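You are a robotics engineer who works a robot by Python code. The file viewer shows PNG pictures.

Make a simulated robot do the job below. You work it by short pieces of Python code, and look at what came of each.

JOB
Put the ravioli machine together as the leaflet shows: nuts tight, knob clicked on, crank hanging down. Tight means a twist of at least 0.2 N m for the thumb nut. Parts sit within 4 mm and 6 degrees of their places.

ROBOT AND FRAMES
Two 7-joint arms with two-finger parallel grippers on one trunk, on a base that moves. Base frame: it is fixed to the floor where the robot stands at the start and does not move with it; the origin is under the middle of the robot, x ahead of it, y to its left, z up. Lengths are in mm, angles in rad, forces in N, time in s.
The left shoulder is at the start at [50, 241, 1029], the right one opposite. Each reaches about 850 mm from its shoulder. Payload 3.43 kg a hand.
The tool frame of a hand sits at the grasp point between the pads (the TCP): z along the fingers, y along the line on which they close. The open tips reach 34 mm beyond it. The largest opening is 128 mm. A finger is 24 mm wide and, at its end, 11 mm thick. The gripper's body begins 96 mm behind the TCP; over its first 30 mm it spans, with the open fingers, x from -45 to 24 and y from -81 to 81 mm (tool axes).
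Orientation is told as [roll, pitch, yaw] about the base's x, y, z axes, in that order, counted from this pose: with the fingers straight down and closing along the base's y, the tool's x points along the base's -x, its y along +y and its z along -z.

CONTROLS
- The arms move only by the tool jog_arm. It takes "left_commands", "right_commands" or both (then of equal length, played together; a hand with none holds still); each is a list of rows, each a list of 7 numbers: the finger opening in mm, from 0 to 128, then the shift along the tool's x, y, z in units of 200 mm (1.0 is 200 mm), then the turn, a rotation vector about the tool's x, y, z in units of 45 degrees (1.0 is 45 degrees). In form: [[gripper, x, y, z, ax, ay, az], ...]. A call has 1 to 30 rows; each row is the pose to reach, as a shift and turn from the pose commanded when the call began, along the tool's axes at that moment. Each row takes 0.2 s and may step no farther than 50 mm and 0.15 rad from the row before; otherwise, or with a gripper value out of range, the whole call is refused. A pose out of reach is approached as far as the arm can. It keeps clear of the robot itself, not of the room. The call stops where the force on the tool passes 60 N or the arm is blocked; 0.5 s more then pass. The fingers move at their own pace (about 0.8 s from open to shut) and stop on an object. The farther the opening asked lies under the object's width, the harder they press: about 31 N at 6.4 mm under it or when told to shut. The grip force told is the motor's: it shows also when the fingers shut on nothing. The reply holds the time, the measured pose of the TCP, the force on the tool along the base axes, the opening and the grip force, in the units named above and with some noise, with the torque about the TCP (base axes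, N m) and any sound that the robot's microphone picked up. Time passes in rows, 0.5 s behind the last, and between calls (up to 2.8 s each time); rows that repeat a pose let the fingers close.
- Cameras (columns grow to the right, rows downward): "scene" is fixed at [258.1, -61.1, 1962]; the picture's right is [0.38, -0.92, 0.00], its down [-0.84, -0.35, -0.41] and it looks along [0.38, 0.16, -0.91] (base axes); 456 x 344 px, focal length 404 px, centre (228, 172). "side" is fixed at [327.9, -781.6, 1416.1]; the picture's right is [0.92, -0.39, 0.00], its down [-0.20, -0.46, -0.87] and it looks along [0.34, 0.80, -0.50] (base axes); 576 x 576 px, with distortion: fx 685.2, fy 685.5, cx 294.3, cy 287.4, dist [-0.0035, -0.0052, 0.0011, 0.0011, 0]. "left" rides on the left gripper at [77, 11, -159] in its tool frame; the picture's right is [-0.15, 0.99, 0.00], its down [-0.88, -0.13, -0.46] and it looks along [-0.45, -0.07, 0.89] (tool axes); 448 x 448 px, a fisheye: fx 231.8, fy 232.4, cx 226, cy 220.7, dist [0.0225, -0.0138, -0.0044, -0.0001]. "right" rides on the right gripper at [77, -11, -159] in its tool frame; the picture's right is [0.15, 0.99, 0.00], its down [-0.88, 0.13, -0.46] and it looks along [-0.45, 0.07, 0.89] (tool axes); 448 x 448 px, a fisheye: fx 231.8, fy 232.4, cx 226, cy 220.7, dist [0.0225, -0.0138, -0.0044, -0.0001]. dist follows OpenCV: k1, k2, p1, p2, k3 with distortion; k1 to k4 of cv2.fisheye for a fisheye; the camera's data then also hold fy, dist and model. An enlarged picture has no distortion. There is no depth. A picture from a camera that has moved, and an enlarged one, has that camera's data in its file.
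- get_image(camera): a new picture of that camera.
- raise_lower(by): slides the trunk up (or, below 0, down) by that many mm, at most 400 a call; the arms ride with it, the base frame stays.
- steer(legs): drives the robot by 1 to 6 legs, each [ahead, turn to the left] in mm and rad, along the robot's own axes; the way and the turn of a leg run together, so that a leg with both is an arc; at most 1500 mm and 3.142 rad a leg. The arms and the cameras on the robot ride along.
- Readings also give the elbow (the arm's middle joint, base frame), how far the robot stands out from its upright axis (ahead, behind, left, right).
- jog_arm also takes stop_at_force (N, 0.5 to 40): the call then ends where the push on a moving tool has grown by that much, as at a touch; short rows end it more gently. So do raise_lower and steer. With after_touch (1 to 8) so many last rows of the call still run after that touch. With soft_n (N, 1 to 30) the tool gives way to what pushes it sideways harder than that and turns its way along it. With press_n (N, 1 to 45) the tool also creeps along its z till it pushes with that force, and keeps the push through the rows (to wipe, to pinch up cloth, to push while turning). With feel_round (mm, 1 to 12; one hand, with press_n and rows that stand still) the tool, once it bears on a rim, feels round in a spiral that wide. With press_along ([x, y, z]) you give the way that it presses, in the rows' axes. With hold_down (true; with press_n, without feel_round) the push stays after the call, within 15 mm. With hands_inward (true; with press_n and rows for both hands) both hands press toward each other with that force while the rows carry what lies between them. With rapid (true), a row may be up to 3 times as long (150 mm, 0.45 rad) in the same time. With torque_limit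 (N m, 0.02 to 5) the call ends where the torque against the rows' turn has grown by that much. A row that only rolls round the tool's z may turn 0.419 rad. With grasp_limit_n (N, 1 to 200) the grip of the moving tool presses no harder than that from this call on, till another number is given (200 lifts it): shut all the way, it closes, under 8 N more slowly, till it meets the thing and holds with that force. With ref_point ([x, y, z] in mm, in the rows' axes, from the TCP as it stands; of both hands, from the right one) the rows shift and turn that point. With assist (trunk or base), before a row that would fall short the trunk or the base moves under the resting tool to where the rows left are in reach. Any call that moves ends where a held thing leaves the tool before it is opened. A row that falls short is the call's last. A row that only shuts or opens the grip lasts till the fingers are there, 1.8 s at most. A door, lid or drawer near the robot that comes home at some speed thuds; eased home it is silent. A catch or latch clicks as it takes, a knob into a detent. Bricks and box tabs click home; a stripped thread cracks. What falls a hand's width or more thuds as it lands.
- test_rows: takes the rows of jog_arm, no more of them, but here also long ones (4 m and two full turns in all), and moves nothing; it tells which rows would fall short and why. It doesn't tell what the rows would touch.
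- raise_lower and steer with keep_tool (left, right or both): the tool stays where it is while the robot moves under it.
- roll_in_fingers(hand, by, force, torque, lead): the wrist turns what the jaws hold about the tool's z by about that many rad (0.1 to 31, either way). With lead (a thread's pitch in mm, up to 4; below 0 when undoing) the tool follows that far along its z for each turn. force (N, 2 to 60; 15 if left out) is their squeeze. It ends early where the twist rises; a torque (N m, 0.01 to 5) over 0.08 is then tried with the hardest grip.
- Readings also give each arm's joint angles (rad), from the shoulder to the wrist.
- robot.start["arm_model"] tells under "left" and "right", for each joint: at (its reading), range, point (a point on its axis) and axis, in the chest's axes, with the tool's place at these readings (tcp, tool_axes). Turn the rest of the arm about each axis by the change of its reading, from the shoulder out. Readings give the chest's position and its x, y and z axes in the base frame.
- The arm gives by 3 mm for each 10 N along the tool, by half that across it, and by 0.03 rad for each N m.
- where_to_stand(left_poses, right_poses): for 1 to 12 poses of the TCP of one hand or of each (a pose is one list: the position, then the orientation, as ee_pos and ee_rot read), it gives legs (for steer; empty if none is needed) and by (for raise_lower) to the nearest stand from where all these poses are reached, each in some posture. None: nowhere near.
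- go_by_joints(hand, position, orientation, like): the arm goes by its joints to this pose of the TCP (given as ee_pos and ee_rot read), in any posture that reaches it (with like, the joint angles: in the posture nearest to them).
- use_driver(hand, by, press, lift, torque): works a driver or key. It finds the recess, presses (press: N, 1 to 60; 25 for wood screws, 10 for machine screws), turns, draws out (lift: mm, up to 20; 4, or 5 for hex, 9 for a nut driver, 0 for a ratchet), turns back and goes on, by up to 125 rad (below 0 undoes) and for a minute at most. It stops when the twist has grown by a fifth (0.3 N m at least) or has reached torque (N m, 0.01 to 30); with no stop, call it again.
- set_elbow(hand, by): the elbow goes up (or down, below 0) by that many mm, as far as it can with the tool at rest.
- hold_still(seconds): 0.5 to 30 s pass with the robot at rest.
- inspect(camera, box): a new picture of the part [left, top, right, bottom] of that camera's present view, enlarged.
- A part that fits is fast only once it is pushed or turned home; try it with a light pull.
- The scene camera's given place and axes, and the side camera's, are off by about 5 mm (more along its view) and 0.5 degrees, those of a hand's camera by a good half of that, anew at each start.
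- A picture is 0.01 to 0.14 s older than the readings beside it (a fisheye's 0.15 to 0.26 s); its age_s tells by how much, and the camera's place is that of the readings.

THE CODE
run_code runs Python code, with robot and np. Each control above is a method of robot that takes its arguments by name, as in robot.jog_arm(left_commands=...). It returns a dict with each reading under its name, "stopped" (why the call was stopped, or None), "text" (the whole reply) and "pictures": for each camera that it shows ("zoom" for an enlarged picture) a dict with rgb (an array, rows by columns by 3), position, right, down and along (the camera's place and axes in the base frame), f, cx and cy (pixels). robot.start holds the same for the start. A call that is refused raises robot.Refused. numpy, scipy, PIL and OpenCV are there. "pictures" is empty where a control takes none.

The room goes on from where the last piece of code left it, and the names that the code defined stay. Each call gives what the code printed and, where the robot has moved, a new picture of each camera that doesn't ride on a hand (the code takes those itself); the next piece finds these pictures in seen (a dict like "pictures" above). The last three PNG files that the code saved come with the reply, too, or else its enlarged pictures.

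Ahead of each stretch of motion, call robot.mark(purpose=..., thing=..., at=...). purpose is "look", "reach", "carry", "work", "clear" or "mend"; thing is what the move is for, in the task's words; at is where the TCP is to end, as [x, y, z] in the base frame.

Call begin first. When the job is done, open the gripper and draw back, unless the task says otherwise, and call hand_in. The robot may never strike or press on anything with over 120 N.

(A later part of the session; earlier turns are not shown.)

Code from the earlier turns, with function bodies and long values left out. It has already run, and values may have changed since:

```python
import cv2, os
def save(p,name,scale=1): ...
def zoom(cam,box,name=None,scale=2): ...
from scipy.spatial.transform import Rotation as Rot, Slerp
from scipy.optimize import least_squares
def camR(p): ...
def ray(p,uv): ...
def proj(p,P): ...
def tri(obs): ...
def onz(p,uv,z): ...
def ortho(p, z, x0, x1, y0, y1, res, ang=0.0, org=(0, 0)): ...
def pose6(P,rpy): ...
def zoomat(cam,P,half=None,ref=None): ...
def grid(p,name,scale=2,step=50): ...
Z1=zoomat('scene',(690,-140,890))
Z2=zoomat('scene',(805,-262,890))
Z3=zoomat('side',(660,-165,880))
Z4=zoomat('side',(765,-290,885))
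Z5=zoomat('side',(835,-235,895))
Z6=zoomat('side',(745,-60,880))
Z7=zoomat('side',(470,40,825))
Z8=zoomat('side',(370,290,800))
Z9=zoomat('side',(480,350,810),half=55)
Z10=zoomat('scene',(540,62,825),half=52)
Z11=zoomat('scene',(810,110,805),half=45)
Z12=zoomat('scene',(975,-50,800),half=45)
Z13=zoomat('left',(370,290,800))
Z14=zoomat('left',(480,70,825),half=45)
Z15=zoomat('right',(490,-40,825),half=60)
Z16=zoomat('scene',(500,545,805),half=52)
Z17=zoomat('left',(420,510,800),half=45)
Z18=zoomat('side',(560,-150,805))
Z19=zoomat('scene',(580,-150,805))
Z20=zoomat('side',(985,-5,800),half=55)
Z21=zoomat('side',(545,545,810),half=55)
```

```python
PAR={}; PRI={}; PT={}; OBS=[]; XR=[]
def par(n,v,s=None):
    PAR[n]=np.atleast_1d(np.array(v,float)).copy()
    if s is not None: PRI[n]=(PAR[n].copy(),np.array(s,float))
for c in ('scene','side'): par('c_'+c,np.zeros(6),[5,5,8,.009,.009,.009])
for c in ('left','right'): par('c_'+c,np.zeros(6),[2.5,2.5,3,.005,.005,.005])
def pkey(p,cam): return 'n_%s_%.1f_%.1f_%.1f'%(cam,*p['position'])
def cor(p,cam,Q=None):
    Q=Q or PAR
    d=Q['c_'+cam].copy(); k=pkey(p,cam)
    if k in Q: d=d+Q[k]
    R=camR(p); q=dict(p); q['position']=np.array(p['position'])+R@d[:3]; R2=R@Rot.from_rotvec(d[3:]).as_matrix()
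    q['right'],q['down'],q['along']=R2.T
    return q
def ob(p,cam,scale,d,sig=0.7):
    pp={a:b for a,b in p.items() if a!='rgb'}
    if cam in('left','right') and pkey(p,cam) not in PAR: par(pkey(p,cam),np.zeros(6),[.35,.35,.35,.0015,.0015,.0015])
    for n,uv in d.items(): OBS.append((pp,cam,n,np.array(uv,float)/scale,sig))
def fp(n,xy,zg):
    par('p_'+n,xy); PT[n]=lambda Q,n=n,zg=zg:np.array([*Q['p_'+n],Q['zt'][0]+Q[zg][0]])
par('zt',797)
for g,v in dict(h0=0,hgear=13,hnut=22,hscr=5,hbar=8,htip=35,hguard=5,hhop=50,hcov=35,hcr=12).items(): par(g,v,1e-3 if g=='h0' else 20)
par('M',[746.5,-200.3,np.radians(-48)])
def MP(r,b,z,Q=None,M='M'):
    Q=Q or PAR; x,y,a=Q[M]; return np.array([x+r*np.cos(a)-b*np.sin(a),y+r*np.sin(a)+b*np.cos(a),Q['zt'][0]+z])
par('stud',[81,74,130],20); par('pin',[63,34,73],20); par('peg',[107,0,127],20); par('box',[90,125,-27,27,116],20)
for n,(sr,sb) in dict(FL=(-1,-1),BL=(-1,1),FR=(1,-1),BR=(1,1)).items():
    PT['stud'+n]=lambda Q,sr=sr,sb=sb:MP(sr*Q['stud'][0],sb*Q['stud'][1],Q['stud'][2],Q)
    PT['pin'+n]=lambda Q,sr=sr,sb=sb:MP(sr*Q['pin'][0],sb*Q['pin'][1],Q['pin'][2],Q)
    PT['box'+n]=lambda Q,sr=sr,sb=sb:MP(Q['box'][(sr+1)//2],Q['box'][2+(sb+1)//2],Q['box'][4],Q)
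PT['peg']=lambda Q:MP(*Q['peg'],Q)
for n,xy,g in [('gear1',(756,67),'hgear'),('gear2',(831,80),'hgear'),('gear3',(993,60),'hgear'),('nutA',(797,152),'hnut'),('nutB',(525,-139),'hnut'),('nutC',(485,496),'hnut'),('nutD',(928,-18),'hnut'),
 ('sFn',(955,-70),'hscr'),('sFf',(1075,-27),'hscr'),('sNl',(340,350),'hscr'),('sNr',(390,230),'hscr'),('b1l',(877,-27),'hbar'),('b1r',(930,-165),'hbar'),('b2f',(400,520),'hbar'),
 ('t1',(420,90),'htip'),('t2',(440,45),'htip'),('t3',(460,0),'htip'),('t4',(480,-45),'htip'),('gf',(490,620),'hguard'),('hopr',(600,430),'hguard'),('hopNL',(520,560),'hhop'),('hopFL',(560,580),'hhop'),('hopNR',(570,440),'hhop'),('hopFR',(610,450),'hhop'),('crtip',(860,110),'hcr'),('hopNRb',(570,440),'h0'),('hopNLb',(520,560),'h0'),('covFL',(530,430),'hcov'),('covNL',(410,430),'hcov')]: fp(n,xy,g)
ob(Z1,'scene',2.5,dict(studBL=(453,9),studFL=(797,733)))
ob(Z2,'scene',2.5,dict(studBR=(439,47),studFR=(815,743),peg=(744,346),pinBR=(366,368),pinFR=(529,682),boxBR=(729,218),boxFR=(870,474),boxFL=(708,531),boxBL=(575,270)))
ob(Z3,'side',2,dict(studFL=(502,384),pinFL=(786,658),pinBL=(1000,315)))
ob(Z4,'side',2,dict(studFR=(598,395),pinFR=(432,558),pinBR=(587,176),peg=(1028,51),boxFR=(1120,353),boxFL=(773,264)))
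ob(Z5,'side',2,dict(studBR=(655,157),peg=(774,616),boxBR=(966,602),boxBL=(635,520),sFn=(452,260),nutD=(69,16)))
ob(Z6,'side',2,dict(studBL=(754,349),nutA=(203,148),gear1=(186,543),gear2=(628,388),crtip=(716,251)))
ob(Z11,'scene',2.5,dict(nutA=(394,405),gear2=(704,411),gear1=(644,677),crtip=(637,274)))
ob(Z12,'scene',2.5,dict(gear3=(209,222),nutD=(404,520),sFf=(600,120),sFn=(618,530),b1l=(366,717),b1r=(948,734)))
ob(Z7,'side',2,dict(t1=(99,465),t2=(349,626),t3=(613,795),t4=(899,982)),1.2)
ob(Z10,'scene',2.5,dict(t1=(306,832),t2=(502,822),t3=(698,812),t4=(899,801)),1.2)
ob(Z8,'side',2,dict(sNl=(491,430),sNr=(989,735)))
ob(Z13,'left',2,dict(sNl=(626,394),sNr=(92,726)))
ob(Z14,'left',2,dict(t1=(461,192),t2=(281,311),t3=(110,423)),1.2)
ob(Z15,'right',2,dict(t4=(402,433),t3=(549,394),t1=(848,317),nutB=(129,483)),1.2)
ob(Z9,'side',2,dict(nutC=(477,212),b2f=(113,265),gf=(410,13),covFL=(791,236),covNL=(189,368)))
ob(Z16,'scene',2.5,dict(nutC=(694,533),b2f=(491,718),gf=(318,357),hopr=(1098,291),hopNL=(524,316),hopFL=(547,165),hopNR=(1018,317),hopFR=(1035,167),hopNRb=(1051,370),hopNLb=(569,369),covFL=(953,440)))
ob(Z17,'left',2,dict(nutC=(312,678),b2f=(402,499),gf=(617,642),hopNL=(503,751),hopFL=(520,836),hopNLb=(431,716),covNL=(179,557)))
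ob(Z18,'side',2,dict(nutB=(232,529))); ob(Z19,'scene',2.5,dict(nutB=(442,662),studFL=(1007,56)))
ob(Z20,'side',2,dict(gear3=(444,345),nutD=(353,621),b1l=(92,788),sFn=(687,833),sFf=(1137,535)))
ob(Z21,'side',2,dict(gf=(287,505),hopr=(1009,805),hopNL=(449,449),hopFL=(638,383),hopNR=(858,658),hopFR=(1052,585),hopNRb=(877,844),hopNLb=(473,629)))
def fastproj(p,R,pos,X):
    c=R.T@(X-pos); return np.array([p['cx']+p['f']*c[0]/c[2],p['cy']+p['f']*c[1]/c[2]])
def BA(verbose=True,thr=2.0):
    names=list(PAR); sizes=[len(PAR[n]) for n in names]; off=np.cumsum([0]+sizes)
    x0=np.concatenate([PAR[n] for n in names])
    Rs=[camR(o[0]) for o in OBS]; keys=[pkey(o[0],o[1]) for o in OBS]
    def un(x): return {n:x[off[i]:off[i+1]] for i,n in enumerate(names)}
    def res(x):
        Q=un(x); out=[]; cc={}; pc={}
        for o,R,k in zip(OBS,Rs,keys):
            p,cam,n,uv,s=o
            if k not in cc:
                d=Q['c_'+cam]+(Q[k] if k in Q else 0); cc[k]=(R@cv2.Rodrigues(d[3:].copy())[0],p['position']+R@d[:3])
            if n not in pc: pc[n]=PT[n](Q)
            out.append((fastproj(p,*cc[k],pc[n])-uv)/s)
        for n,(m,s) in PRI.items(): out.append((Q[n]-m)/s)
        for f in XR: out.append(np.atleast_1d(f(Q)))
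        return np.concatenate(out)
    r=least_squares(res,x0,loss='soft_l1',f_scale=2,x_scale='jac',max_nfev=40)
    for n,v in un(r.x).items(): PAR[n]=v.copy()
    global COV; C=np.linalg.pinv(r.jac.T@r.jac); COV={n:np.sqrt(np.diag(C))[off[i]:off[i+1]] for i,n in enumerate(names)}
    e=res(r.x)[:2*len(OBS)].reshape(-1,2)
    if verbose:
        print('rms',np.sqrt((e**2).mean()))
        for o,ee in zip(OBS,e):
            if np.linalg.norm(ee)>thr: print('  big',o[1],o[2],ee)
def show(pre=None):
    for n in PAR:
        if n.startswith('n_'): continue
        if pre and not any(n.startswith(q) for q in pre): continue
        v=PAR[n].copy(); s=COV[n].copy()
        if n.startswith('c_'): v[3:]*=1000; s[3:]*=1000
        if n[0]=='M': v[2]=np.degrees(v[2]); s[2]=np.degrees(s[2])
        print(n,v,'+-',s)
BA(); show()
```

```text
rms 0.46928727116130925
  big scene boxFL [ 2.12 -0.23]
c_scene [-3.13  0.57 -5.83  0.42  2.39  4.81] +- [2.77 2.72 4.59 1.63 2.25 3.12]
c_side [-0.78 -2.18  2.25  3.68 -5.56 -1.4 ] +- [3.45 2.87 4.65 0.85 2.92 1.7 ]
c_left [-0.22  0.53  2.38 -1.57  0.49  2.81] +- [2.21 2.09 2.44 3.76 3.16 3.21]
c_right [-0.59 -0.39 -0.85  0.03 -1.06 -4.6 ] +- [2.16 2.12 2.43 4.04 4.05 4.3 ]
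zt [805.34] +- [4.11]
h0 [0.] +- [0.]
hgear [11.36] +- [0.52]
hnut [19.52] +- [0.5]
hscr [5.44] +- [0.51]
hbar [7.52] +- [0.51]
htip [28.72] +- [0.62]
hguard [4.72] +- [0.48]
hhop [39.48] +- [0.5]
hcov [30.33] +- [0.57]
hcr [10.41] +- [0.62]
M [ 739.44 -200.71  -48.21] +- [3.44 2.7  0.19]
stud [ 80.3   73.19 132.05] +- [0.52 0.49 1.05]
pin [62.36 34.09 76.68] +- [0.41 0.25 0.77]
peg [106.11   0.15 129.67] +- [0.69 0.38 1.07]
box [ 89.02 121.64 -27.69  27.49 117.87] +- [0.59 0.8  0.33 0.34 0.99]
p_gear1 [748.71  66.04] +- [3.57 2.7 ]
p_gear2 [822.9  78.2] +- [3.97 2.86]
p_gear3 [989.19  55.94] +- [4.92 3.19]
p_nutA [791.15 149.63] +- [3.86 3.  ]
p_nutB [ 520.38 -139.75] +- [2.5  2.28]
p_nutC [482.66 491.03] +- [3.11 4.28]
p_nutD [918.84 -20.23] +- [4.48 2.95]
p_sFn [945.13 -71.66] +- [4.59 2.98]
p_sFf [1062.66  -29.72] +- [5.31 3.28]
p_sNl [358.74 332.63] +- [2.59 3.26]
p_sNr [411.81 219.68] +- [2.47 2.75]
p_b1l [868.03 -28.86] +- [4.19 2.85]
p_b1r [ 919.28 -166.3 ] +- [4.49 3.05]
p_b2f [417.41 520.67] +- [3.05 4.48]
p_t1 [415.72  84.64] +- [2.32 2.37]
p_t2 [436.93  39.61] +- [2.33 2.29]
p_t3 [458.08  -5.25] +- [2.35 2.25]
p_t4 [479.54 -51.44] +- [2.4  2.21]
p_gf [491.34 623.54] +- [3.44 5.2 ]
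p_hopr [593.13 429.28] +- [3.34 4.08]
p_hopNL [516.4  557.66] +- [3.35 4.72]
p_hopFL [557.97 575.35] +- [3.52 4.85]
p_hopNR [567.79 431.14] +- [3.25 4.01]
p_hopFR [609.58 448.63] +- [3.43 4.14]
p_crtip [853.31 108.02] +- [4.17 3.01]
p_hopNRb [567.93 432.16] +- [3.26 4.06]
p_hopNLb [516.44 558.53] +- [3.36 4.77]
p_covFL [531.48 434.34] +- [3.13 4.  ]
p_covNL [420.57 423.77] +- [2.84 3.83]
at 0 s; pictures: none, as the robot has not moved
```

```python
def toM(X,M='M'):
    x,y,a=PAR[M]; d=np.array(X)-[x,y,PAR['zt'][0]]; return np.array([d[0]*np.cos(a)+d[1]*np.sin(a),-d[0]*np.sin(a)+d[1]*np.cos(a),d[2]])
def RAY(p,cam,uv,s): return ray(cor(p,cam),np.array(uv,float)/s)
def hitM(p,cam,uv,s,axis,val):
    o,d=RAY(p,cam,uv,s); o2=toM(o); d2=toM(o+d)-o2; return o2+d2*(val-o2[axis])/d2[axis]
def hitZ(p,cam,uv,s,h): 
    o,d=RAY(p,cam,uv,s); return o+d*(PAR['zt'][0]+h-o[2])/d[2]
def TRI(*a): return tri([(cor(p,c),np.array(uv,float)/s) for p,c,uv,s in a])
print('wall corner',toM(TRI((Z1,'scene',(535,174),2.5),(Z6,'side',(721,659),2))[0]), toM(TRI((Z1,'scene',(461,200),2.5),(Z6,'side',(588,628),2))[0]))
zw=toM(TRI((Z1,'scene',(461,200),2.5),(Z6,'side',(588,628),2))[0])[2]
for uv in [(378,24),(433,159),(461,200),(503,303),(529,347),(587,483),(615,530),(661,637),(686,683),(746,827),(511,128),(535,174),(579,273),(607,325),(667,453),(690,504),(737,608),(763,659),(827,793)]: print(uv,hitM(Z1,'scene',uv,2.5,2,zw))
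print('slot bottom', hitM(Z3,'side',(531,717),2,0,73.0*-1),hitM(Z3,'side',(636,561),2,0,-73),hitM(Z3,'side',(668,514),2,0,-73),hitM(Z3,'side',(744,402),2,0,-73),hitM(Z3,'side',(773,353),2,0,-73))
print('ledge',hitM(Z3,'side',(730,678),2,0,-73),hitM(Z3,'side',(663,785),2,0,-73),hitM(Z3,'side',(663,832),2,0,-73))
print('base top',toM(TRI((Z19,'scene',(678,398),2.5),(Z18,'side',(908,569),2))[0]))
print('plate corner',toM(TRI((Z19,'scene',(722,291),2.5),(Z18,'side',(1080,460),2))[0]), 'low',toM(TRI((Z19,'scene',(716,308),2.5),(Z18,'side',(1057,483),2))[0]))
print('rail',toM(TRI((Z19,'scene',(628,230),2.5),(Z18,'side',(1049,338),2))[0]),toM(TRI((Z19,'scene',(648,223),2.5),(Z18,'side',(1089,348),2))[0]))
print('rail back',hitM(Z1,'scene',(179,357),2.5,2,20),hitM(Z1,'scene',(199,351),2.5,2,20),'plate back',hitM(Z1,'scene',(186,261),2.5,2,17),hitM(Z1,'scene',(309,219),2.5,2,17))
print('crank hole',hitM(Z5,'side',(893,910),2,0,121.6),hitM(Z5,'side',(872,1007),2,0,121.6),hitM(Z4,'side',(1146,345),2,0,121.6),hitM(Z4,'side',(1124,442),2,0,121.6))
d=lambda a,b:np.linalg.norm(a-b)
print('gear OD',d(hitZ(Z6,'side',(68,550),2,11.4),hitZ(Z6,'side',(304,537),2,11.4)),'bore',d(hitZ(Z6,'side',(154,543),2,11.4),hitZ(Z6,'side',(218,543),2,11.4)))
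print('nut OD',d(hitZ(Z18,'side',(116,533),2,19.5),hitZ(Z18,'side',(350,529),2,19.5)),'bore',d(hitZ(Z18,'side',(199,529),2,19.5),hitZ(Z18,'side',(265,529),2,19.5)),'hub',d(hitZ(Z18,'side',(179,676),2,0),hitZ(Z18,'side',(302,672),2,0)))
print('scr hole',d(hitZ(Z8,'side',(961,737),2,5.4),hitZ(Z8,'side',(1017,733),2,5.4)),'w',d(hitZ(Z8,'side',(961,790),2,5.4),hitZ(Z8,'side',(1091,727),2,5.4)),'len',d(hitZ(Z13,'left',(684,417),2,5.4),hitZ(Z13,'left',(84,787),2,5.4)))
print('fin',TRI((Z8,'side',(902,624),2),(Z13,'left',(155,697),2)),TRI((Z8,'side',(935,606),2),(Z13,'left',(166,718),2)),TRI((Z8,'side',(541,372),2),(Z13,'left',(594,455),2)))
print('bar hole',d(hitZ(Z20,'side',(68,788),2,7.5),hitZ(Z20,'side',(117,788),2,7.5)),'w',d(hitZ(Z20,'side',(14,789),2,7.5),hitZ(Z20,'side',(78,748),2,7.5)))
print('stud d',d(hitM(Z3,'side',(471,480),2,1,-73.2),hitM(Z3,'side',(529,481),2,1,-73.2)),'pin d',d(hitM(Z3,'side',(757,710),2,1,-34),hitM(Z3,'side',(812,713),2,1,-34)),'peg d',d(hitM(Z5,'side',(725,660),2,1,0),hitM(Z5,'side',(809,672),2,1,0)))
for uv in [(189,368),(791,236),(1097,606),(445,770)]: print('cover',hitZ(Z9,'side',uv,2,30.3))
for uv in [(213,513),(467,928),(1111,763)]: print('coverb',hitZ(Z9,'side',uv,2,0))
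for uv in [(238,168),(344,165),(248,687),(360,683),(290,110),(306,832),(443,678),(553,673),(474,100)]: print('roller',uv,hitZ(Z10,'scene',uv,2.5,28.7))
```

```text
wall corner [-72.54  44.71 109.51] [-87.88  44.39 109.64]
(378, 24) [-87.73  82.48 109.64]
(433, 159) [-89.07  53.94 109.64]
(461, 200) [-87.49  44.68 109.64]
(503, 303) [-88.5   23.4  109.64]
(529, 347) [-87.53  13.92 109.64]
(587, 483) [-88.41 -13.68 109.64]
(615, 530) [-87.34 -23.57 109.64]
(661, 637) [-87.96 -44.79 109.64]
(686, 683) [-87.34 -54.13 109.64]
(746, 827) [-88.49 -81.89 109.64]
(511, 128) [-72.78  54.78 109.64]
(535, 174) [-72.36  44.83 109.64]
(579, 273) [-72.81  24.11 109.64]
(607, 325) [-72.19  13.04 109.64]
(667, 453) [-72.22 -13.31 109.64]
(690, 504) [-72.39 -23.62 109.64]
(737, 608) [-72.72 -44.42 109.64]
(763, 659) [-72.37 -54.69 109.64]
(827, 793) [-72.21 -81.06 109.64]
slot bottom [-73.   -80.84  98.68] [-73.   -52.19  98.36] [-73.   -43.13  98.18] [-73.  -21.   97.8] [-73.   -12.42  98.54]
ledge [-73.   -20.7   61.06] [-73.   -40.55  60.88] [-73.   -39.81  54.02]
base top [-127.59  -90.73   12.29]
plate corner [-113.82  -76.23   21.19] low [-115.59  -78.45   19.05]
rail [-125.51  -58.99   20.31] [-121.08  -58.83   20.24]
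rail back [-125.22   59.32   20.  ] [-120.96   59.16   20.  ] plate back [-115.09   78.63   17.  ] [-88.1   78.68  17.  ]
crank hole [121.6   11.5   90.47] [121.6    9.14  79.84] [121.6   11.49  90.6 ] [121.6    7.29  81.34]
gear OD 32.2835572778543 bore 8.672002348617516
nut OD 24.7099486890695 bore 6.9821586319759765 hub 13.115397619452477
scr hole 7.540789455183226 w 21.264772127374762 len 140.98534848524625
fin (array([403.64, 231.42, 823.95]), [0.22965244350694244, 0.22965244350696162]) (array([408.43, 233.41, 824.52]), [0.32659774553374404, 0.32659774553371596]) (array([366.89, 321.44, 824.78]), [0.15299581314744845, 0.15299581314739555])
bar hole 7.378678040815984 w 15.978056865791315
stud d 6.423304602912622 pin d 6.301311079869865 peg d 7.9539915421188665
cover [420.61 423.52 835.64]
cover [531.64 434.8  835.64]
cover [548.02 273.26 835.64]
cover [437.11 260.87 835.64]
coverb [420.68 425.24 805.34]
coverb [436.85 261.61 805.34]
coverb [547.68 272.92 805.34]
roller (238, 168) [569.96 172.48 834.04]
roller (344, 165) [581.53 146.45 834.04]
roller (248, 687) [443.59 113.07 834.04]
roller (360, 683) [455.39  86.95 834.04]
roller (290, 110) [590.31 166.2  834.04]
roller (306, 832) [415.7   84.57 834.04]
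roller (443, 678) [464.62  67.78 834.04]
roller (553, 673) [476.48  42.2  834.04]
roller (474, 100) [611.79 121.28 834.04]
at 0 s; pictures: none, as the robot has not moved
```

```python
AM=robot.start['arm_model']
def rod(a,t): return cv2.Rodrigues(np.array(a,float)/np.linalg.norm(a)*t)[0]
def fk(h,q,full=False):
    m=AM[h]; R=np.eye(3); t=np.zeros(3); pts=[];axs=[]
    for i in range(7):
        p=np.array(m['point'][i]); a=np.array(m['axis'][i],float); a/=np.linalg.norm(a)
        pts.append(R@p+t); axs.append(R@a)
        Ri=rod(a,q[i]-m['at'][i]); t=t+R@(p-Ri@p); R=R@Ri
    P=R@np.array(m['tcp'])+t; Rt=R@np.array(m['tool_axes']).T
    return (P,Rt,np.array(pts),np.array(axs)) if full else (P,Rt)
R0=np.diag([-1.,1,-1])
def Rof(rpy): return Rot.from_euler('xyz',rpy).as_matrix()@R0
def rpyof(R): return Rot.from_matrix(R@R0.T).as_euler('xyz')
def Rz(a): return rod([0,0,1],a)
rad=np.radians
def tool(yaw,tilt=0,roll=0):
    # yaw deg; tilt>0: hand leans to camera side (tool z points ahead); roll>0: hand leans to tool +y side
    return Rz(rad(yaw))@rod([1,0,0],-rad(roll))@rod([0,1,0],-rad(tilt))@R0
def ik(h,P,R,q0,it=60,center=0.02):
    rg=np.array(AM[h]['range']); q=np.array(q0,float); mid=rg.mean(1); hw=(rg[:,1]-rg[:,0])/2
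    for k in range(it):
        p,r,pts,ax=fk(h,q,True)
        e=np.r_[(P-p)/300,Rot.from_matrix(R@r.T).as_rotvec()]
        J=np.vstack([np.cross(ax,p-pts).T/300,ax.T])
        Jp=J.T@np.linalg.inv(J@J.T+1e-3*np.eye(6))
        n=(q-mid)/hw; g=-n**5*(0.5 if k<it-12 else 0)
        dq=Jp@e+(np.eye(7)-np.linalg.pinv(J)@J)@g
        dq*=min(1,0.4/max(1e-9,abs(dq).max()))
        q=np.clip(q+dq,rg[:,0],rg[:,1])
    p,r,pts,ax=fk(h,q,True)
    return q,np.linalg.norm(P-p)+200*np.linalg.norm(Rot.from_matrix(R@r.T).as_rotvec()),min((q-rg[:,0]).min(),(rg[:,1]-q).min()),pts
TA=rad(22); 
def T2B(u,v): return np.array([u*np.cos(TA)-v*np.sin(TA),u*np.sin(TA)+v*np.cos(TA)])
def tryp(h,st,P,R,seeds=None):
    c=np.array([st[0],st[1],st[3]]); Rb=Rz(st[2]); best=None
    for s in seeds or [[1.3,.9,-1.2,1.2,-.8,1.3,j] for j in (-2.2,0,2.2)]:
        q,e,m,pts=ik(h,Rb.T@(np.array(P)-c),Rb.T@R,s)
        sc=e-min(m,.4)*5
        if best is None or sc<best[0]: best=(sc,q,e,m,pts@Rb.T+c)
    return best[1:]
print(fk('left',robot.start['left_joint angles']))
zt=PAR['zt'][0]
def tip(P,R,t=0): return np.array(P)-R[:,2]*(34-t)
def gearR(alpha,rho,side,flip):
    er=np.array([np.cos(PAR['M'][2]),np.sin(PAR['M'][2]),0]); eb=np.cross([0,0,1],er); Z=np.array([0,0,1.])
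    l=side*eb*np.sin(rad(rho))+Z*np.cos(rad(rho)); z=er*np.cos(rad(alpha))-l*np.sin(rad(alpha)); x=(l*np.cos(rad(alpha))+er*np.sin(rad(alpha)))*flip
    return np.array([x,np.cross(z,x),z]).T
poses={}
def addp(n,P,R,t=0): poses[n]=(tip(P,R,t),R)
addp('scrPlace',MP(0,34,72),tool(-48)); addp('scrFar',(1004,-50,zt+7),tool(19.6,25)); addp('scrPlace25',MP(0,-34,72),tool(-48,25))
for i,t in enumerate(['t1','t4']): addp('roll'+t,[*(PAR['p_'+t]+110*np.array([np.cos(.437),np.sin(.437)])),zt+25],tool(25))
addp('rollF',MP(0,-49.5,102),tool(-48,0,-42),4); addp('rollB',MP(0,49.5,102),tool(-48,0,42),4)
addp('bar1',(894,-98,zt+1),tool(-69.5)); addp('barR',MP(80,0,111),tool(42)); addp('barRalt',MP(80,0,111),tool(-138));addp('barL',MP(-80,0,111),tool(42)); addp('bar2',(349,495,zt+1),tool(21))
addp('gear1',(749,66,zt+3),tool(0,40)); addp('gear3',(989,56,zt+3),tool(0,40)); addp('gear4',(652,670,zt+3),tool(55,40)); addp('gear4f',(652,670,zt+3),tool(235,-40));addp('gear3f',(989,56,zt+3),tool(180,-40))
addp('gIns',MP(-92,0,102),gearR(40,68,1,1)); addp('gInsF',MP(-92,0,102),gearR(40,68,1,-1))
addp('nutC',(483,491,zt+10),tool(30)); addp('nutD',(919,-20,zt+10),tool(0)); addp('nutB',(520,-140,zt+10),tool(-30)); addp('nutBR',MP(80,73,140),tool(-30));addp('nutFR',MP(80,-73,140),tool(-30))
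addp('guard',(417,595,zt+6),tool(21)); addp('hopper',(563,503,zt+20),tool(-68)); addp('cover',(490,267,zt+15),tool(6,-45))
addp('knob',MP(106,0,125),tool(-48))
for (u,v,th,z) in [(160,-244,-25,1129),(160,-244,-40,1129),(160,-244,-56,1129)]:
    st=[*T2B(u,v),rad(22+th),z]; print('STAND',th,np.round(st,2))
    for n,(P,R) in poses.items():
        q,e,m,pts=tryp('left',st,P,R); print('  %-10s e=%5.1f m=%.2f'%(n,e,m),q,'elb',pts[3].round())
```

```text
79  1.1  -2.43] elb [ 596.  -21. 1091.]
  scrPlace25 e=  0.0 m=0.63 [ 1.7   0.39 -1.74  1.86 -1.79  1.09 -2.38] elb [ 599.  156. 1165.]
  rollt1     e=  6.6 m=0.00 [ 1.02  1.54 -1.15  2.51 -1.69  1.51 -1.67] elb [ 347.  379. 1121.]
  rollt4     e=  0.0 m=0.22 [ 1.61  0.89 -1.72  2.29 -1.63  1.46 -1.25] elb [ 525.  289. 1133.]
  rollF      e=  0.0 m=0.03 [ 1.89 -0.37 -1.95  1.34 -1.64  1.73 -2.3 ] elb [ 566.  -71. 1210.]
  rollB      e= 10.0 m=0.15 [ 1.53  0.01 -1.55  0.31 -0.94  1.86  2.75] elb [ 611.   38. 1117.]
  bar1       e=  7.8 m=0.24 [ 1.48 -0.09 -1.54  0.27 -1.63  1.49  2.35] elb [ 605.    8. 1101.]
  barR       e=  0.0 m=0.15 [ 1.72 -0.25 -1.67  0.59 -1.38  1.61 -1.52] elb [ 589.  -40. 1170.]
  barRalt    e=  0.0 m=0.15 [ 1.72 -0.25 -1.67  0.59 -1.38  1.61  1.62] elb [ 589.  -39. 1170.]
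  barL       e=  0.0 m=0.54 [ 1.86  0.35 -1.76  1.65 -1.3   1.47 -1.09] elb [ 593.  144. 1212.]
  bar2       e=  0.0 m=0.26 [-0.23  2.3  -1.46  1.72  0.27  0.59  1.84] elb [ 361.  313. 1316.]
  gear1      e=  0.0 m=0.25 [ 0.89  1.11 -1.25  2.26  0.49 -1.28  1.28] elb [ 441.  334. 1036.]
  gear3      e=  0.0 m=0.73 [ 1.48  0.6  -1.8   1.2  -2.13  0.79 -2.17] elb [ 576.  216. 1100.]
  gear4      e=  0.0 m=0.74 [ 0.5   1.66 -1.05  1.16 -1.84  0.55 -2.26] elb [ 323.  382. 1142.]
  gear4f     e=  0.0 m=0.74 [ 0.46  1.66 -1.01  1.16  1.3  -0.54 -2.26] elb [ 323.  382. 1144.]
  gear3f     e=  0.0 m=0.68 [ 1.41  0.61 -1.66  1.2  -2.19  0.84  0.93] elb [ 572.  219. 1083.]
  gIns       e=  0.0 m=0.65 [ 0.85  1.08 -1.19  1.87 -0.58  0.69 -0.25] elb [ 443.  329. 1027.]
  gInsF      e=  0.0 m=0.58 [ 1.45  1.08 -1.94  1.87 -0.    0.6   2.43] elb [ 476.  328. 1102.]
  nutC       e=  0.0 m=0.19 [-0.53  2.37 -1.05  1.58  0.23  0.68  2.34] elb [ 430.  294. 1306.]
  nutD       e= 14.5 m=0.00 [ 1.5  -0.08 -1.57  0.03 -1.58  1.5  -2.98] elb [ 606.   12. 1107.]
  nutB       e=  0.0 m=0.29 [ 1.67  0.34 -1.82  2.22 -1.63  1.35 -1.73] elb [ 604.  140. 1153.]
  nutBR      e= 39.9 m=0.00 [ 1.73 -0.4  -1.57  0.05 -1.5   1.71 -3.  ] elb [ 569.  -81. 1172.]
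  nutFR      e=  0.0 m=0.10 [ 1.79 -0.31 -1.64  0.72 -1.34  1.64 -2.59] elb [ 579.  -55. 1190.]
  guard      e=  0.0 m=0.51 [-0.31  2.06 -1.22  1.12 -0.    0.91  2.15] elb [ 363.  352. 1250.]
  hopper     e=  0.0 m=0.75 [ 0.39  1.82 -0.83  1.33 -1.23  1.23  1.56] elb [ 307.  376. 1191.]
  cover      e=  0.0 m=0.05 [ 1.39  1.34 -1.72  1.62 -1.29  1.95 -2.68] elb [ 406.  364. 1109.]
  knob       e= 22.3 m=0.00 [ 1.7  -0.4  -1.54  0.24 -1.52  1.68  3.  ] elb [ 570.  -82. 1166.]
STAND -40 [ 239.75 -166.3    -0.31 1129.  ]
  scrPlace   e=  0.0 m=0.32 [ 1.7   0.56 -1.7   1.56 -1.46  1.52 -2.68] elb [ 665.  105. 1162.]
  scrFar     e=  0.0 m=0.80 [ 1.52  0.54 -1.73  0.99 -1.92  1.21 -1.93] elb [ 668.   99. 1111.]
  scrPlace25 e=  0.0 m=0.39 [ 1.67  0.75 -1.7   2.12 -1.89  1.2  -2.22] elb [ 651.  161. 1149.]
  rollt1     e=110.6 m=0.00 [ 0.8   2.18 -1.2   2.51 -1.65  1.08 -1.78] elb [ 337.  334. 1247.]
  rollt4     e=  2.1 m=0.00 [ 1.4   1.29 -1.52  2.51 -1.69  1.54 -1.17] elb [ 550.  294. 1112.]
  rollF      e=  0.0 m=0.29 [ 1.98 -0.11 -2.05  1.61 -1.52  1.7  -2.09] elb [ 617.  -89. 1241.]
  rollB      e=  0.0 m=0.15 [ 1.75  0.58 -2.05  0.99 -0.51  1.52  2.85] elb [ 663.  113. 1167.]
  bar1       e=  0.0 m=0.29 [ 1.53  0.54 -1.68  1.   -1.53  1.44  2.71] elb [ 668.   97. 1115.]
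  barR       e=  0.0 m=0.47 [ 1.79  0.25 -1.75  1.16 -1.33  1.54 -1.22] elb [ 664.   11. 1191.]
  barRalt    e=  0.0 m=0.48 [ 1.8   0.25 -1.78  1.16 -1.31  1.53  1.92] elb [ 663.   11. 1194.]
  barL       e=  0.0 m=0.49 [ 1.87  0.72 -1.75  1.93 -1.35  1.52 -0.91] elb [ 644.  156. 1198.]
  bar2       e=  0.0 m=0.43 [-0.14  2.14 -2.03  1.61  0.78  0.78  1.36] elb [ 458.  302. 1279.]
  gear1      e=  0.0 m=0.06 [ 0.68  1.54 -1.2   2.46 -2.74  1.17 -1.58] elb [ 480.  334. 1111.]
  gear3      e=  0.0 m=0.57 [ 1.36  1.07 -1.63  1.53 -2.29  0.89 -2.06] elb [ 597.  247. 1093.]
  gear4      e=  0.0 m=0.58 [ 0.82  1.95 -1.78  1.18 -1.41  0.25 -2.42] elb [ 384.  351. 1191.]
  gear4f     e=  0.0 m=0.64 [ 0.55  1.93 -1.68  1.18 -1.1   0.16  0.56] elb [ 407.  345. 1205.]
  gear3f     e=  0.0 m=0.54 [ 1.25  1.07 -1.48  1.53 -2.32  0.93  1.04] elb [ 593.  249. 1078.]
  gIns       e=  0.0 m=0.45 [ 0.36  1.51 -0.88  2.07 -0.12  0.58 -0.7 ] elb [ 480.  333. 1100.]
  gInsF      e=  0.0 m=0.45 [ 0.75  1.52 -1.29  2.07 -0.06  0.58  2.39] elb [ 484.  332. 1107.]
  nutC       e=  0.0 m=0.34 [-0.38  2.23 -1.58  1.56  0.58  0.76  1.96] elb [ 502.  273. 1291.]
  nutD       e=  0.0 m=0.46 [ 1.52  0.65 -1.64  0.93 -1.54  1.47 -2.55] elb [ 661.  131. 1115.]
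  nutB       e=  0.0 m=0.08 [ 1.62  0.61 -1.81  2.43 -1.7   1.4  -1.52] elb [ 664.  118. 1138.]
  nutBR      e=  0.0 m=0.32 [ 1.79  0.3  -1.69  0.98 -1.37  1.64 -2.68] elb [ 666.   27. 1191.]
  nutFR      e=  0.0 m=0.43 [ 1.84  0.15 -1.71  1.2  -1.29  1.58 -2.31] elb [ 655.  -20. 1208.]
  guard      e=  0.0 m=0.51 [ 0.23  1.98 -2.06  1.02  0.27  0.98  1.91] elb [ 420.  335. 1232.]
  hopper     e=  0.0 m=0.43 [ 0.46  2.13 -1.47  1.36 -0.7   0.93  1.22] elb [ 386.  327. 1263.]
  cover      e=  0.0 m=0.18 [ 0.33  1.83 -0.98  1.78 -1.14  1.65 -2.82] elb [ 446.  340. 1193.]
  knob       e=  0.0 m=0.14 [ 1.75  0.16 -1.66  0.96 -1.39  1.62 -2.86] elb [ 661.  -20. 1182.]
STAND -56 [ 239.75 -166.3    -0.59 1129.  ]
  scrPlace   e=  0.0 m=0.45 [ 1.69  1.02 -1.67  1.87 -1.51  1.56 -2.54] elb [ 706.  117. 1149.]
  scrFar     e=  0.0 m=0.73 [ 1.46  1.08 -1.63  1.39 -2.03  1.28 -1.79] elb [ 699.  132. 1109.]
  scrPlace25 e=  0.0 m=0.14 [ 1.53  1.17 -1.55  2.38 -1.96  1.33 -2.13] elb [ 687.  158. 1123.]
  rollt1     e=106.5 m=0.00 [ 0.27  2.57 -1.54  2.51 -1.72  0.28 -1.93] elb [ 466.  196. 1370.]
  rollt4     e=132.8 m=0.00 [ 0.62  1.97 -0.92  2.51 -1.68  1.17 -1.21] elb [ 535.  277. 1223.]
  rollF      e=  0.0 m=0.30 [ 2.04  0.19 -2.15  1.88 -1.46  1.71 -1.88] elb [ 671. -115. 1259.]
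  rollB      e=  0.0 m=0.00 [ 1.81  1.13 -1.99  1.38 -0.7   1.46  3.  ] elb [ 689.  151. 1156.]
  bar1       e=  0.0 m=0.14 [ 1.44  1.07 -1.55  1.4  -1.62  1.47  2.86] elb [ 700.  130. 1108.]
  barR       e=  0.0 m=0.45 [ 1.82  0.73 -1.76  1.54 -1.38  1.56 -1.02] elb [ 720.   31. 1186.]
  barRalt    e=  0.0 m=0.46 [ 1.84  0.73 -1.78  1.55 -1.37  1.55  2.12] elb [ 720.   31. 1190.]
  barL       e=  0.0 m=0.31 [ 1.84  1.16 -1.66  2.2  -1.4   1.63 -0.78] elb [ 684.  159. 1164.]
  bar2       e=  0.0 m=0.01 [ 0.84  2.51 -2.56  1.38 -0.12  0.77  1.88] elb [ 364.  273. 1279.]
  gear1      e= 58.6 m=0.00 [ 1.22  2.04 -1.95  2.51 -2.86  1.   -1.47] elb [ 476.  308. 1165.]
  gear3      e=  0.0 m=0.52 [ 0.87  1.55 -1.22  1.77 -2.34  0.84 -1.95] elb [ 609.  249. 1118.]
  gear4      e=  0.0 m=0.17 [ 1.58  2.37 -2.01  1.02 -1.55  0.52 -2.83] elb [ 370.  313. 1118.]
  gear4f     e=  0.0 m=0.21 [ 1.52  2.35 -2.05  1.02 -1.46  0.47  0.3 ] elb [ 375.  314. 1130.]
  gear3f     e=  0.0 m=0.52 [ 0.82  1.55 -1.18  1.76 -2.34  0.84  1.19] elb [ 609.  249. 1117.]
  gIns       e=  0.0 m=0.33 [ 0.6   1.93 -1.49  2.19  0.52  0.74 -1.39] elb [ 542.  280. 1204.]
  gInsF      e=  0.0 m=0.32 [ 0.24  1.96 -1.23  2.19  0.7   0.82  1.59] elb [ 567.  259. 1227.]
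  nutC       e=  0.0 m=0.24 [-0.02  2.   -2.33  1.4   0.89  0.97  1.69] elb [ 568.  251. 1245.]
  nutD       e=  0.0 m=0.53 [ 1.45  1.19 -1.54  1.33 -1.59  1.48 -2.41] elb [ 683.  164. 1113.]
  nutB       e= 81.0 m=0.00 [ 1.51  0.94 -1.76  2.51 -1.8   1.5  -1.33] elb [ 714.   93. 1112.]
  nutBR      e=  0.0 m=0.36 [ 1.85  0.81 -1.73  1.41 -1.39  1.65 -2.48] elb [ 716.   58. 1189.]
  nutFR      e=  0.0 m=0.43 [ 1.88  0.59 -1.74  1.58 -1.31  1.58 -2.1 ] elb [ 716.   -9. 1209.]
  guard      e=  0.0 m=0.11 [ 1.52  2.46 -1.92  0.64 -1.24  1.38  2.25] elb [ 344.  308. 1133.]
  hopper     e=  0.0 m=0.32 [ 0.63  2.25 -2.09  1.24 -0.26  0.89  0.83] elb [ 463.  279. 1269.]
  cover      e=  0.0 m=0.27 [-0.7   2.29 -1.17  1.83 -0.13  0.95  2.53] elb [ 660.  136. 1271.]
  knob       e=  0.0 m=0.36 [ 1.8   0.65 -1.7   1.4  -1.39  1.61 -2.64] elb [ 722.    7. 1185.]
at 0 s; pictures: none, as the robot has not moved
```

```python
for j4 in (0.03,0.3,0.6,1,2,2.3,2.4,2.51):
    q=np.array(AM['left']['at']); q[3]=j4; p,r,pts,ax=fk('left',q,True); print(j4,np.linalg.norm(pts[5]-pts[1]).round(1),end='; ')
print()
def B2T(P): return np.array([P[0]*np.cos(TA)+P[1]*np.sin(TA),-P[0]*np.sin(TA)+P[1]*np.cos(TA)])
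for i,t in enumerate(['t1','t2','t3','t4']): addp('roll'+t,[*(PAR['p_'+t]+110*np.array([np.cos(.437),np.sin(.437)])),zt+25],tool(25))
W={n:P-236*R[:,2] for n,(P,R) in poses.items()}
for n,w in W.items(): print(n,B2T(w).round(),w[2].round())
# hip
L2=zoom('left',[120,30,220,130],'a.png',2); R2=zoom('right',[235,20,335,120],'b.png',2)
```

```text
0.03 610.6; 0.3 609.2; 0.6 594.6; 1 554.5; 2 363.3; 2.3 285.8; 2.4 258.4; 2.51 227.6; 
scrPlace [ 642. -452.] 1147.0
scrFar [ 798. -418.] 1057.0
scrPlace25 [ 539. -367.] 1122.0
rollt1 [527. -71.] 1100.0
rollt4 [ 535. -222.] 1100.0
rollF [ 397. -541.] 1105.0
rollB [ 824. -385.] 1105.0
bar1 [ 792. -426.] 1076.0
barR [ 637. -538.] 1186.0
barRalt [ 637. -538.] 1186.0
barL [ 583. -388.] 1186.0
bar2 [509. 328.] 1076.0
gear1 [ 558. -154.] 1015.0
gear3 [ 777. -254.] 1015.0
gear4 [710. 282.] 1015.0
gear4f [710. 282.] 1015.0
gear3f [ 777. -254.] 1015.0
gIns [ 661. -127.] 972.0
gInsF [ 661. -127.] 972.0
nutC [632. 274.] 1085.0
nutD [ 845. -363.] 1085.0
nutB [ 430. -325.] 1085.0
nutBR [ 706. -514.] 1215.0
nutFR [ 569. -563.] 1215.0
guard [610. 395.] 1081.0
hopper [710. 255.] 1095.0
cover [738.  11.] 1011.0
knob [ 646. -563.] 1200.0
rollt2 [ 530. -121.] 1100.0
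rollt3 [ 533. -171.] 1100.0
at 0 s; pictures: a.png, b.png
```

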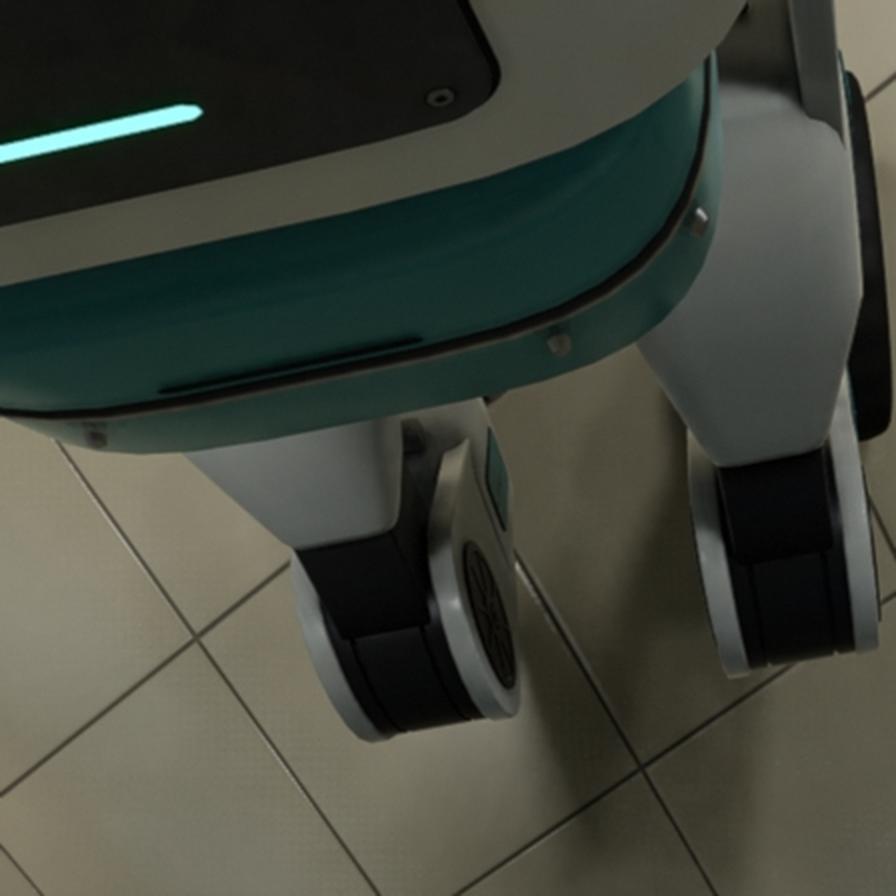

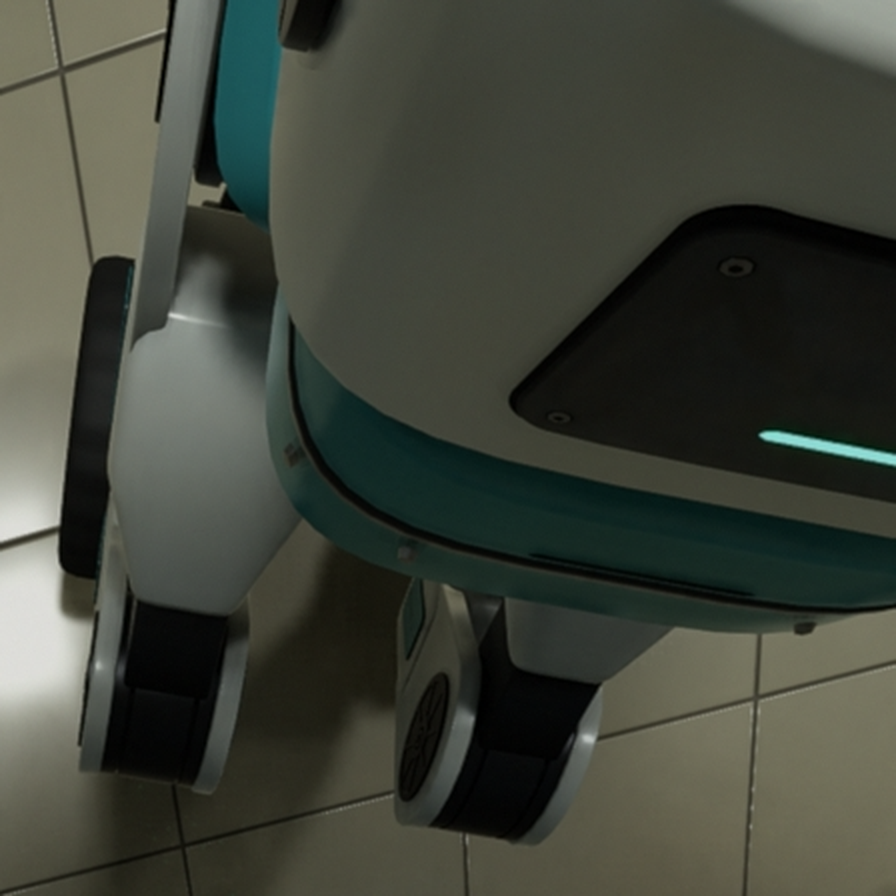

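```python
print(TRI((L2,'left',(559,343),2),(R2,'right',(803,627),2)),TRI((L2,'left',(96,436),2),(R2,'right',(406,552),2)))
for uv in [(700,220),(718,150)]: 
    o,d=RAY(L2,'left',uv,2); print([ (o+d*(z-o[2])/d[2]).round() for z in (860,830,800)])
for uv in [(888,400),(860,100),(878,640)]: 
    o,d=RAY(L2,'left',uv,2); print([ (o+d*(z-o[2])/d[2]).round() for z in (400,150,100)])
e1=hitZ(Z8,'side',(0,570),2,0); e2=hitZ(Z18,'side',(300,1140),2,0); print(e1,e2,B2T(e1),B2T(e2))
for i,(t,ro) in enumerate([('t1',40),('t2',35),('t3',-20),('t4',-20)]): addp('roll'+t,[*(PAR['p_'+t]+110*np.array([np.cos(.437),np.sin(.437)])),zt+29],tool(25,0,ro),4)
addp('gear1',(749,66,zt+3),tool(-60,40))
for (u,v,th,z) in [(150,-265,-40,1160)]:
    st=[*T2B(u,v),rad(22+th),z]; print('STAND',th,np.round(st,2))
    for n,(P,R) in poses.items():
        q,e,m,pts=tryp('left',st,P,R); print('  %-10s e=%5.1f m=%.2f'%(n,e,m),q,'elb',pts[3].round())
```

```text
(array([136.49,  79.51, 829.79]), [0.723814568117671, 0.7238145681176544]) (array([136.42, -74.85, 827.31]), [0.7603467355439142, 0.7603467355438975])
[array([125., 130., 860.]), array([116., 129., 830.]), array([106., 128., 800.])]
[array([112., 138., 860.]), array([101., 137., 830.]), array([ 91., 137., 800.])]
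[array([ 72., 207., 400.]), array([ 17., 223., 150.]), array([  6., 226., 100.])]
[array([-61., 209., 400.]), array([-153.,  225.,  150.]), array([-171.,  228.,  100.])]
[array([194., 184., 400.]), array([173., 194., 150.]), array([169., 196., 100.])]
[289.28 329.11 805.34] [ 503.96 -206.29  805.34] [391.5  196.78] [ 389.98 -380.06]
STAND -40 [ 238.35 -189.51   -0.31 1160.  ]
  scrPlace   e=  0.0 m=0.30 [ 1.64  0.63 -1.7   1.61 -1.52  1.48 -2.7 ] elb [ 661.  103. 1175.]
  scrFar     e=  0.0 m=0.84 [ 1.46  0.58 -1.73  0.98 -1.94  1.14 -1.95] elb [ 663.   88. 1126.]
  scrPlace25 e=  0.0 m=0.36 [ 1.57  0.83 -1.71  2.16 -1.98  1.17 -2.25] elb [ 640.  160. 1158.]
  rollt1     e=  0.0 m=0.27 [-0.08  2.25 -1.54  2.25  0.82  0.74  1.51] elb [ 453.  262. 1338.]
  rollt4     e=  0.0 m=0.23 [ 1.58  0.99 -1.87  2.28 -1.6   1.65 -1.09] elb [ 613.  205. 1155.]
  rollF      e=  0.0 m=0.33 [ 1.92 -0.06 -2.09  1.69 -1.59  1.68 -2.03] elb [ 629.  -99. 1255.]
  rollB      e=  0.0 m=0.20 [ 1.67  0.63 -2.01  0.99 -0.58  1.52  2.8 ] elb [ 660.  104. 1178.]
  bar1       e=  0.0 m=0.33 [ 1.45  0.58 -1.63  1.01 -1.59  1.41  2.67] elb [ 663.   88. 1125.]
  barR       e=  0.0 m=0.51 [ 1.73  0.34 -1.75  1.25 -1.39  1.5  -1.2 ] elb [ 668.   12. 1203.]
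  barRalt    e=  0.0 m=0.52 [ 1.74  0.33 -1.76  1.25 -1.38  1.49  1.94] elb [ 667.   12. 1206.]
  barL       e=  0.0 m=0.50 [ 1.78  0.81 -1.73  1.99 -1.44  1.5  -0.93] elb [ 639.  155. 1204.]
  bar2       e=  0.0 m=0.50 [-0.05  2.03 -2.07  1.48  0.75  0.77  1.42] elb [ 446.  297. 1281.]
  gear1      e=  0.0 m=0.61 [ 0.15  1.79 -0.86  1.91 -0.57  0.38  1.76] elb [ 460.  314. 1215.]
  gear3      e=  0.0 m=0.54 [ 1.28  1.09 -1.62  1.47 -2.32  0.8  -2.07] elb [ 589.  229. 1112.]
  gear4      e=  0.0 m=0.77 [-0.34  1.8  -1.28  0.97  1.01  0.23  2.  ] elb [ 476.  309. 1207.]
  gear4f     e=  0.0 m=0.78 [ 0.56  1.79 -1.78  0.97 -0.39  0.16 -0.1 ] elb [ 428.  325. 1199.]
  gear3f     e=  0.0 m=0.52 [ 1.16  1.09 -1.45  1.47 -2.34  0.84  1.02] elb [ 584.  230. 1097.]
  gIns       e=  0.0 m=0.54 [ 0.39  1.5  -1.01  1.98 -0.03  0.66 -0.86] elb [ 479.  310. 1130.]
  gInsF      e=  0.0 m=0.54 [ 0.61  1.51 -1.24  1.98 -0.    0.66  2.26] elb [ 481.  309. 1133.]
  nutC       e=  0.0 m=0.46 [-0.37  2.11 -1.57  1.42  0.55  0.76  1.99] elb [ 495.  272. 1291.]
  nutD       e=  0.0 m=0.41 [ 1.45  0.68 -1.62  0.91 -1.57  1.42 -2.59] elb [ 655.  117. 1130.]
  nutB       e=  0.0 m=0.05 [ 1.48  0.71 -1.82  2.46 -1.86  1.43 -1.57] elb [ 653.  125. 1133.]
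  nutBR      e=  0.0 m=0.33 [ 1.74  0.39 -1.69  1.08 -1.41  1.59 -2.67] elb [ 668.   29. 1206.]
  nutFR      e=  0.0 m=0.47 [ 1.79  0.23 -1.72  1.32 -1.35  1.53 -2.29] elb [ 662.  -18. 1222.]
  guard      e=  0.0 m=0.42 [ 1.18  2.05 -2.15  0.79 -0.72  1.12  2.3 ] elb [ 332.  331. 1198.]
  hopper     e=  0.0 m=0.55 [ 0.36  2.02 -1.51  1.21 -0.54  0.89  1.09] elb [ 412.  310. 1270.]
  cover      e=  0.0 m=0.19 [-0.89  2.37 -0.65  1.67 -0.32  1.08  2.81] elb [ 598.  184. 1282.]
  knob       e=  0.0 m=0.16 [ 1.7   0.25 -1.67  1.08 -1.43  1.57 -2.84] elb [ 666.  -16. 1197.]
  rollt2     e=  0.0 m=0.09 [ 1.32  2.41 -1.98  2.42 -1.24  0.7  -2.78] elb [ 226.  300. 1207.]
  rollt3     e=  0.0 m=0.11 [ 1.47  1.2  -1.79  2.41 -1.69  1.71 -1.16] elb [ 571.  253. 1143.]
at 0 s; pictures: none, as the robot has not moved
```

```python
ST=dict(robot.start)
def upd(r):
    global ST
    ST={**ST,**{k:v for k,v in r.items() if k!='pictures'}}; return r
def cur(h): return np.array(ST[h+'_ee_pos'],float),Rof(ST[h+'_ee_rot'])
GR={'left':128.,'right':128.}
def ang(A,B): return np.linalg.norm(Rot.from_matrix(A.T@B).as_rotvec())
def mix(a,b,t): return (a[0]+(b[0]-a[0])*t, a[1]@Rot.from_rotvec(Rot.from_matrix(a[1].T@b[1]).as_rotvec()*t).as_matrix(), a[2]+(b[2]-a[2])*t, a[3]+(b[3]-a[3])*t)
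def WP(P,R=None,g=None,v=42,b=40): return dict(P=np.array(P,float),R=R,g=g,v=v,b=b)
def plan(h,wps,start=None,w=0.135):
    P,R=start or cur(h); S=[(P,R,GR[h],0)]
    for q in wps: S.append((q['P'],S[-1][1] if q['R'] is None else q['R'],S[-1][2] if q['g'] is None else q['g'],q['v']))
    n=len(wps); L=[max(np.linalg.norm(S[i+1][0]-S[i][0]),1e-6) for i in range(n)]
    seg=lambda i,t:mix(S[i],S[i+1],t)[:3]+(S[i+1][3],)
    D=[]
    for i in range(n):
        t0=0 if i==0 else min(.5,wps[i-1]['b']/L[i]); t1=1 if i==n-1 else 1-min(.5,wps[i]['b']/L[i])
        D+=[seg(i,t) for t in np.linspace(t0,t1,40)]
        if i<n-1:
            a=seg(i,t1); c=seg(i+1,min(.5,wps[i]['b']/L[i+1])); m=S[i+1][:3]+((a[3]+c[3])/2,)
            D+=[mix(mix(a,m,t),mix(m,c,t),t) for t in np.linspace(0,1,25)[1:-1]]
    c=np.array([0]+[max(np.linalg.norm(D[k+1][0]-D[k][0])/D[k+1][3],ang(D[k][1],D[k+1][1])/w) for k in range(len(D)-1)]).cumsum()
    T=c[-1]; e=0.9 if T>2 else 0
    N=max(1,int(np.ceil(T+e))); out=[]
    for k in range(1,N+1):
        if e>0:
            tt=k/N*(T+e); s=tt*tt/(2*e) if tt<e else (T-(T+e-tt)**2/(2*e) if tt>T else tt-e/2)
        else: s=T*k/N
        j=min(max(np.searchsorted(c,s),1),len(D)-1); f=(s-c[j-1])/max(c[j]-c[j-1],1e-9)
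        out.append(mix(D[j-1],D[j],min(max(f,0),1))[:3] if k<N else S[-1][:3])
    return out
def rows(base,ps):
    P0,Rb=base; return [[float(np.clip(g,0,128)),*map(float,Rb.T@(P-P0)/200),*map(float,Rot.from_matrix(Rb.T@R).as_rotvec()/(np.pi/4))] for P,R,g in ps]
def rep(h='left'):
    print('t=%.1f'%ST['time'],'stop:',ST['stopped'],'| pos',np.array(ST[h+'_ee_pos']),'rpy',np.degrees(ST[h+'_ee_rot']),'F',np.array(ST[h+'_contact_force']),'T',np.array(ST[h+'_wrist_torque']),'w',ST[h+'_width'],'gf',ST[h+'_grasp_force'],'\n   q',np.array(ST[h+'_joint angles']),'elb',np.array(ST[h+'_elbow']),'chest z',ST['chest position'][2])
    known=('time','left_','right_','trunk travel','robot x','stands out','chest')
    for l in ST['text'].split('\n'):
        if l.strip() and not l.startswith(known): print('   >',l)
def test(h,wps):
    ps=plan(h,wps); n=len(ps)
    if n>30: ps=[ps[int(round(i))] for i in np.linspace(0,n-1,30)]
    r=robot.test_rows(**{h+'_commands':rows(cur(h),ps)}); print(n,'rows:',r['text']); return r
def go(h,wps,hold=0,quiet=False,**kw):
    ps=plan(h,wps); ps+=[ps[-1]]*hold; base=cur(h)
    k=int(np.ceil(len(ps)/30)); m=int(np.ceil(len(ps)/k))
    for i in range(0,len(ps),m):
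        ch=ps[i:i+m]; r=upd(robot.jog_arm(**{h+'_commands':rows(base,ch)},**kw)); base=ch[-1][:2]; GR[h]=ch[-1][2]
        if r['stopped']: break
    P,R=cur(h)
    if not quiet: rep(h); print('   err',P-ps[-1][0],np.degrees(Rot.from_matrix(R@ps[-1][1].T).as_rotvec()))
    return r
def mark(p,t,at): robot.mark(purpose=p,thing=t,at=[float(x) for x in at])
def P3(n): return PT[n](PAR)
def hdg(d): return np.degrees(np.arctan2(d[1],d[0]))
c=(P3('sNl')+P3('sNr'))/2; yw=hdg(P3('sNr')-P3('sNl')); print(c,yw)
R=tool(yw); hov=tip([c[0],c[1],zt+65],R)
test('left',[WP(hov,R,30)]); test('left',[WP(hov,R,30),WP(hov-[0,0,58])])
```

```text
[385.27 276.15 810.79] -64.8344694413512
10 rows: left hand would fall short: row 9, 10 (row 9: joint 6, 7 at its end (1 is at the shoulder); short by 24.0 mm and 0.105 rad; another posture of the arm reaches the last pose; with assist the robot looks for a place from which the rows are in reach)
11 rows: left hand would fall short: row 9, 10, 11 (row 9: joint 6, 7 at its end (1 is at the shoulder); short by 34.0 mm and 0.122 rad; another posture of the arm reaches the last pose; with assist the robot looks for a place from which the rows are in reach)
at 0 s; pictures: scene, side
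```

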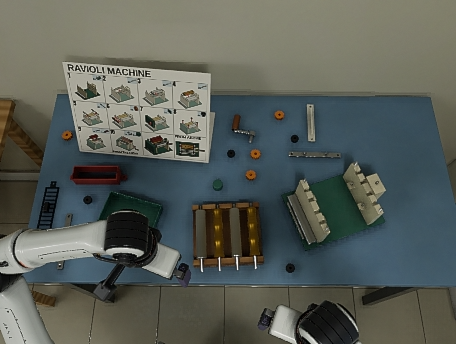

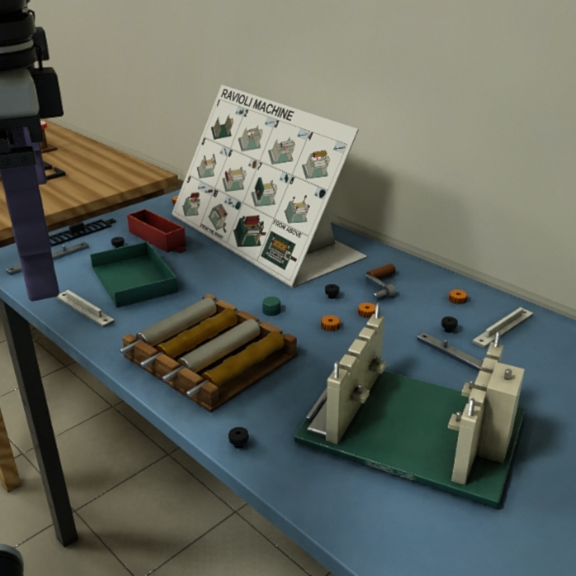

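```python
R=tool(yw+180); hov=tip([c[0],c[1],zt+60],R)
r=test('left',[WP(hov+[0,0,60],R,30,b=60),WP(hov-[0,0,52])])
if 'short' not in r['text']:
    mark('reach','scraper',hov-[0,0,52])
    go('left',[WP(hov+[0,0,60],R,30,b=60),WP(hov,v=30)])
    H0=robot.get_image(camera='left')['pictures']['left']; save(H0,'a.png',2)
    Z22=zoom('left',[166,100,286,220],'b.png',2)
    Z23=zoomat('side',(385,276,850)); grid(Z23,'c.png',2)
```

```text
18 rows: every row is in reach
t=4.5 stop: None | pos [384.8 275.3 898.9] rpy [  0.11   0.06 114.94] F [ 0.3 -0.3  0.1] T [ 0.03 -0.03 -0.02] w 29.9 gf 0.0 
   q [ 2.4   1.01 -2.2   2.04 -1.16  1.49 -0.25] elb [ 182.3  493.2 1152.6] chest z 1029.5
   > left joints allow a turn about the tool's z of: [2.793, -3.316]
   err [-0.47 -0.85 -0.44] [-0.1   0.08 -0.23]
at 4 s; pictures: scene, side, a.png, b.png, c.png
```

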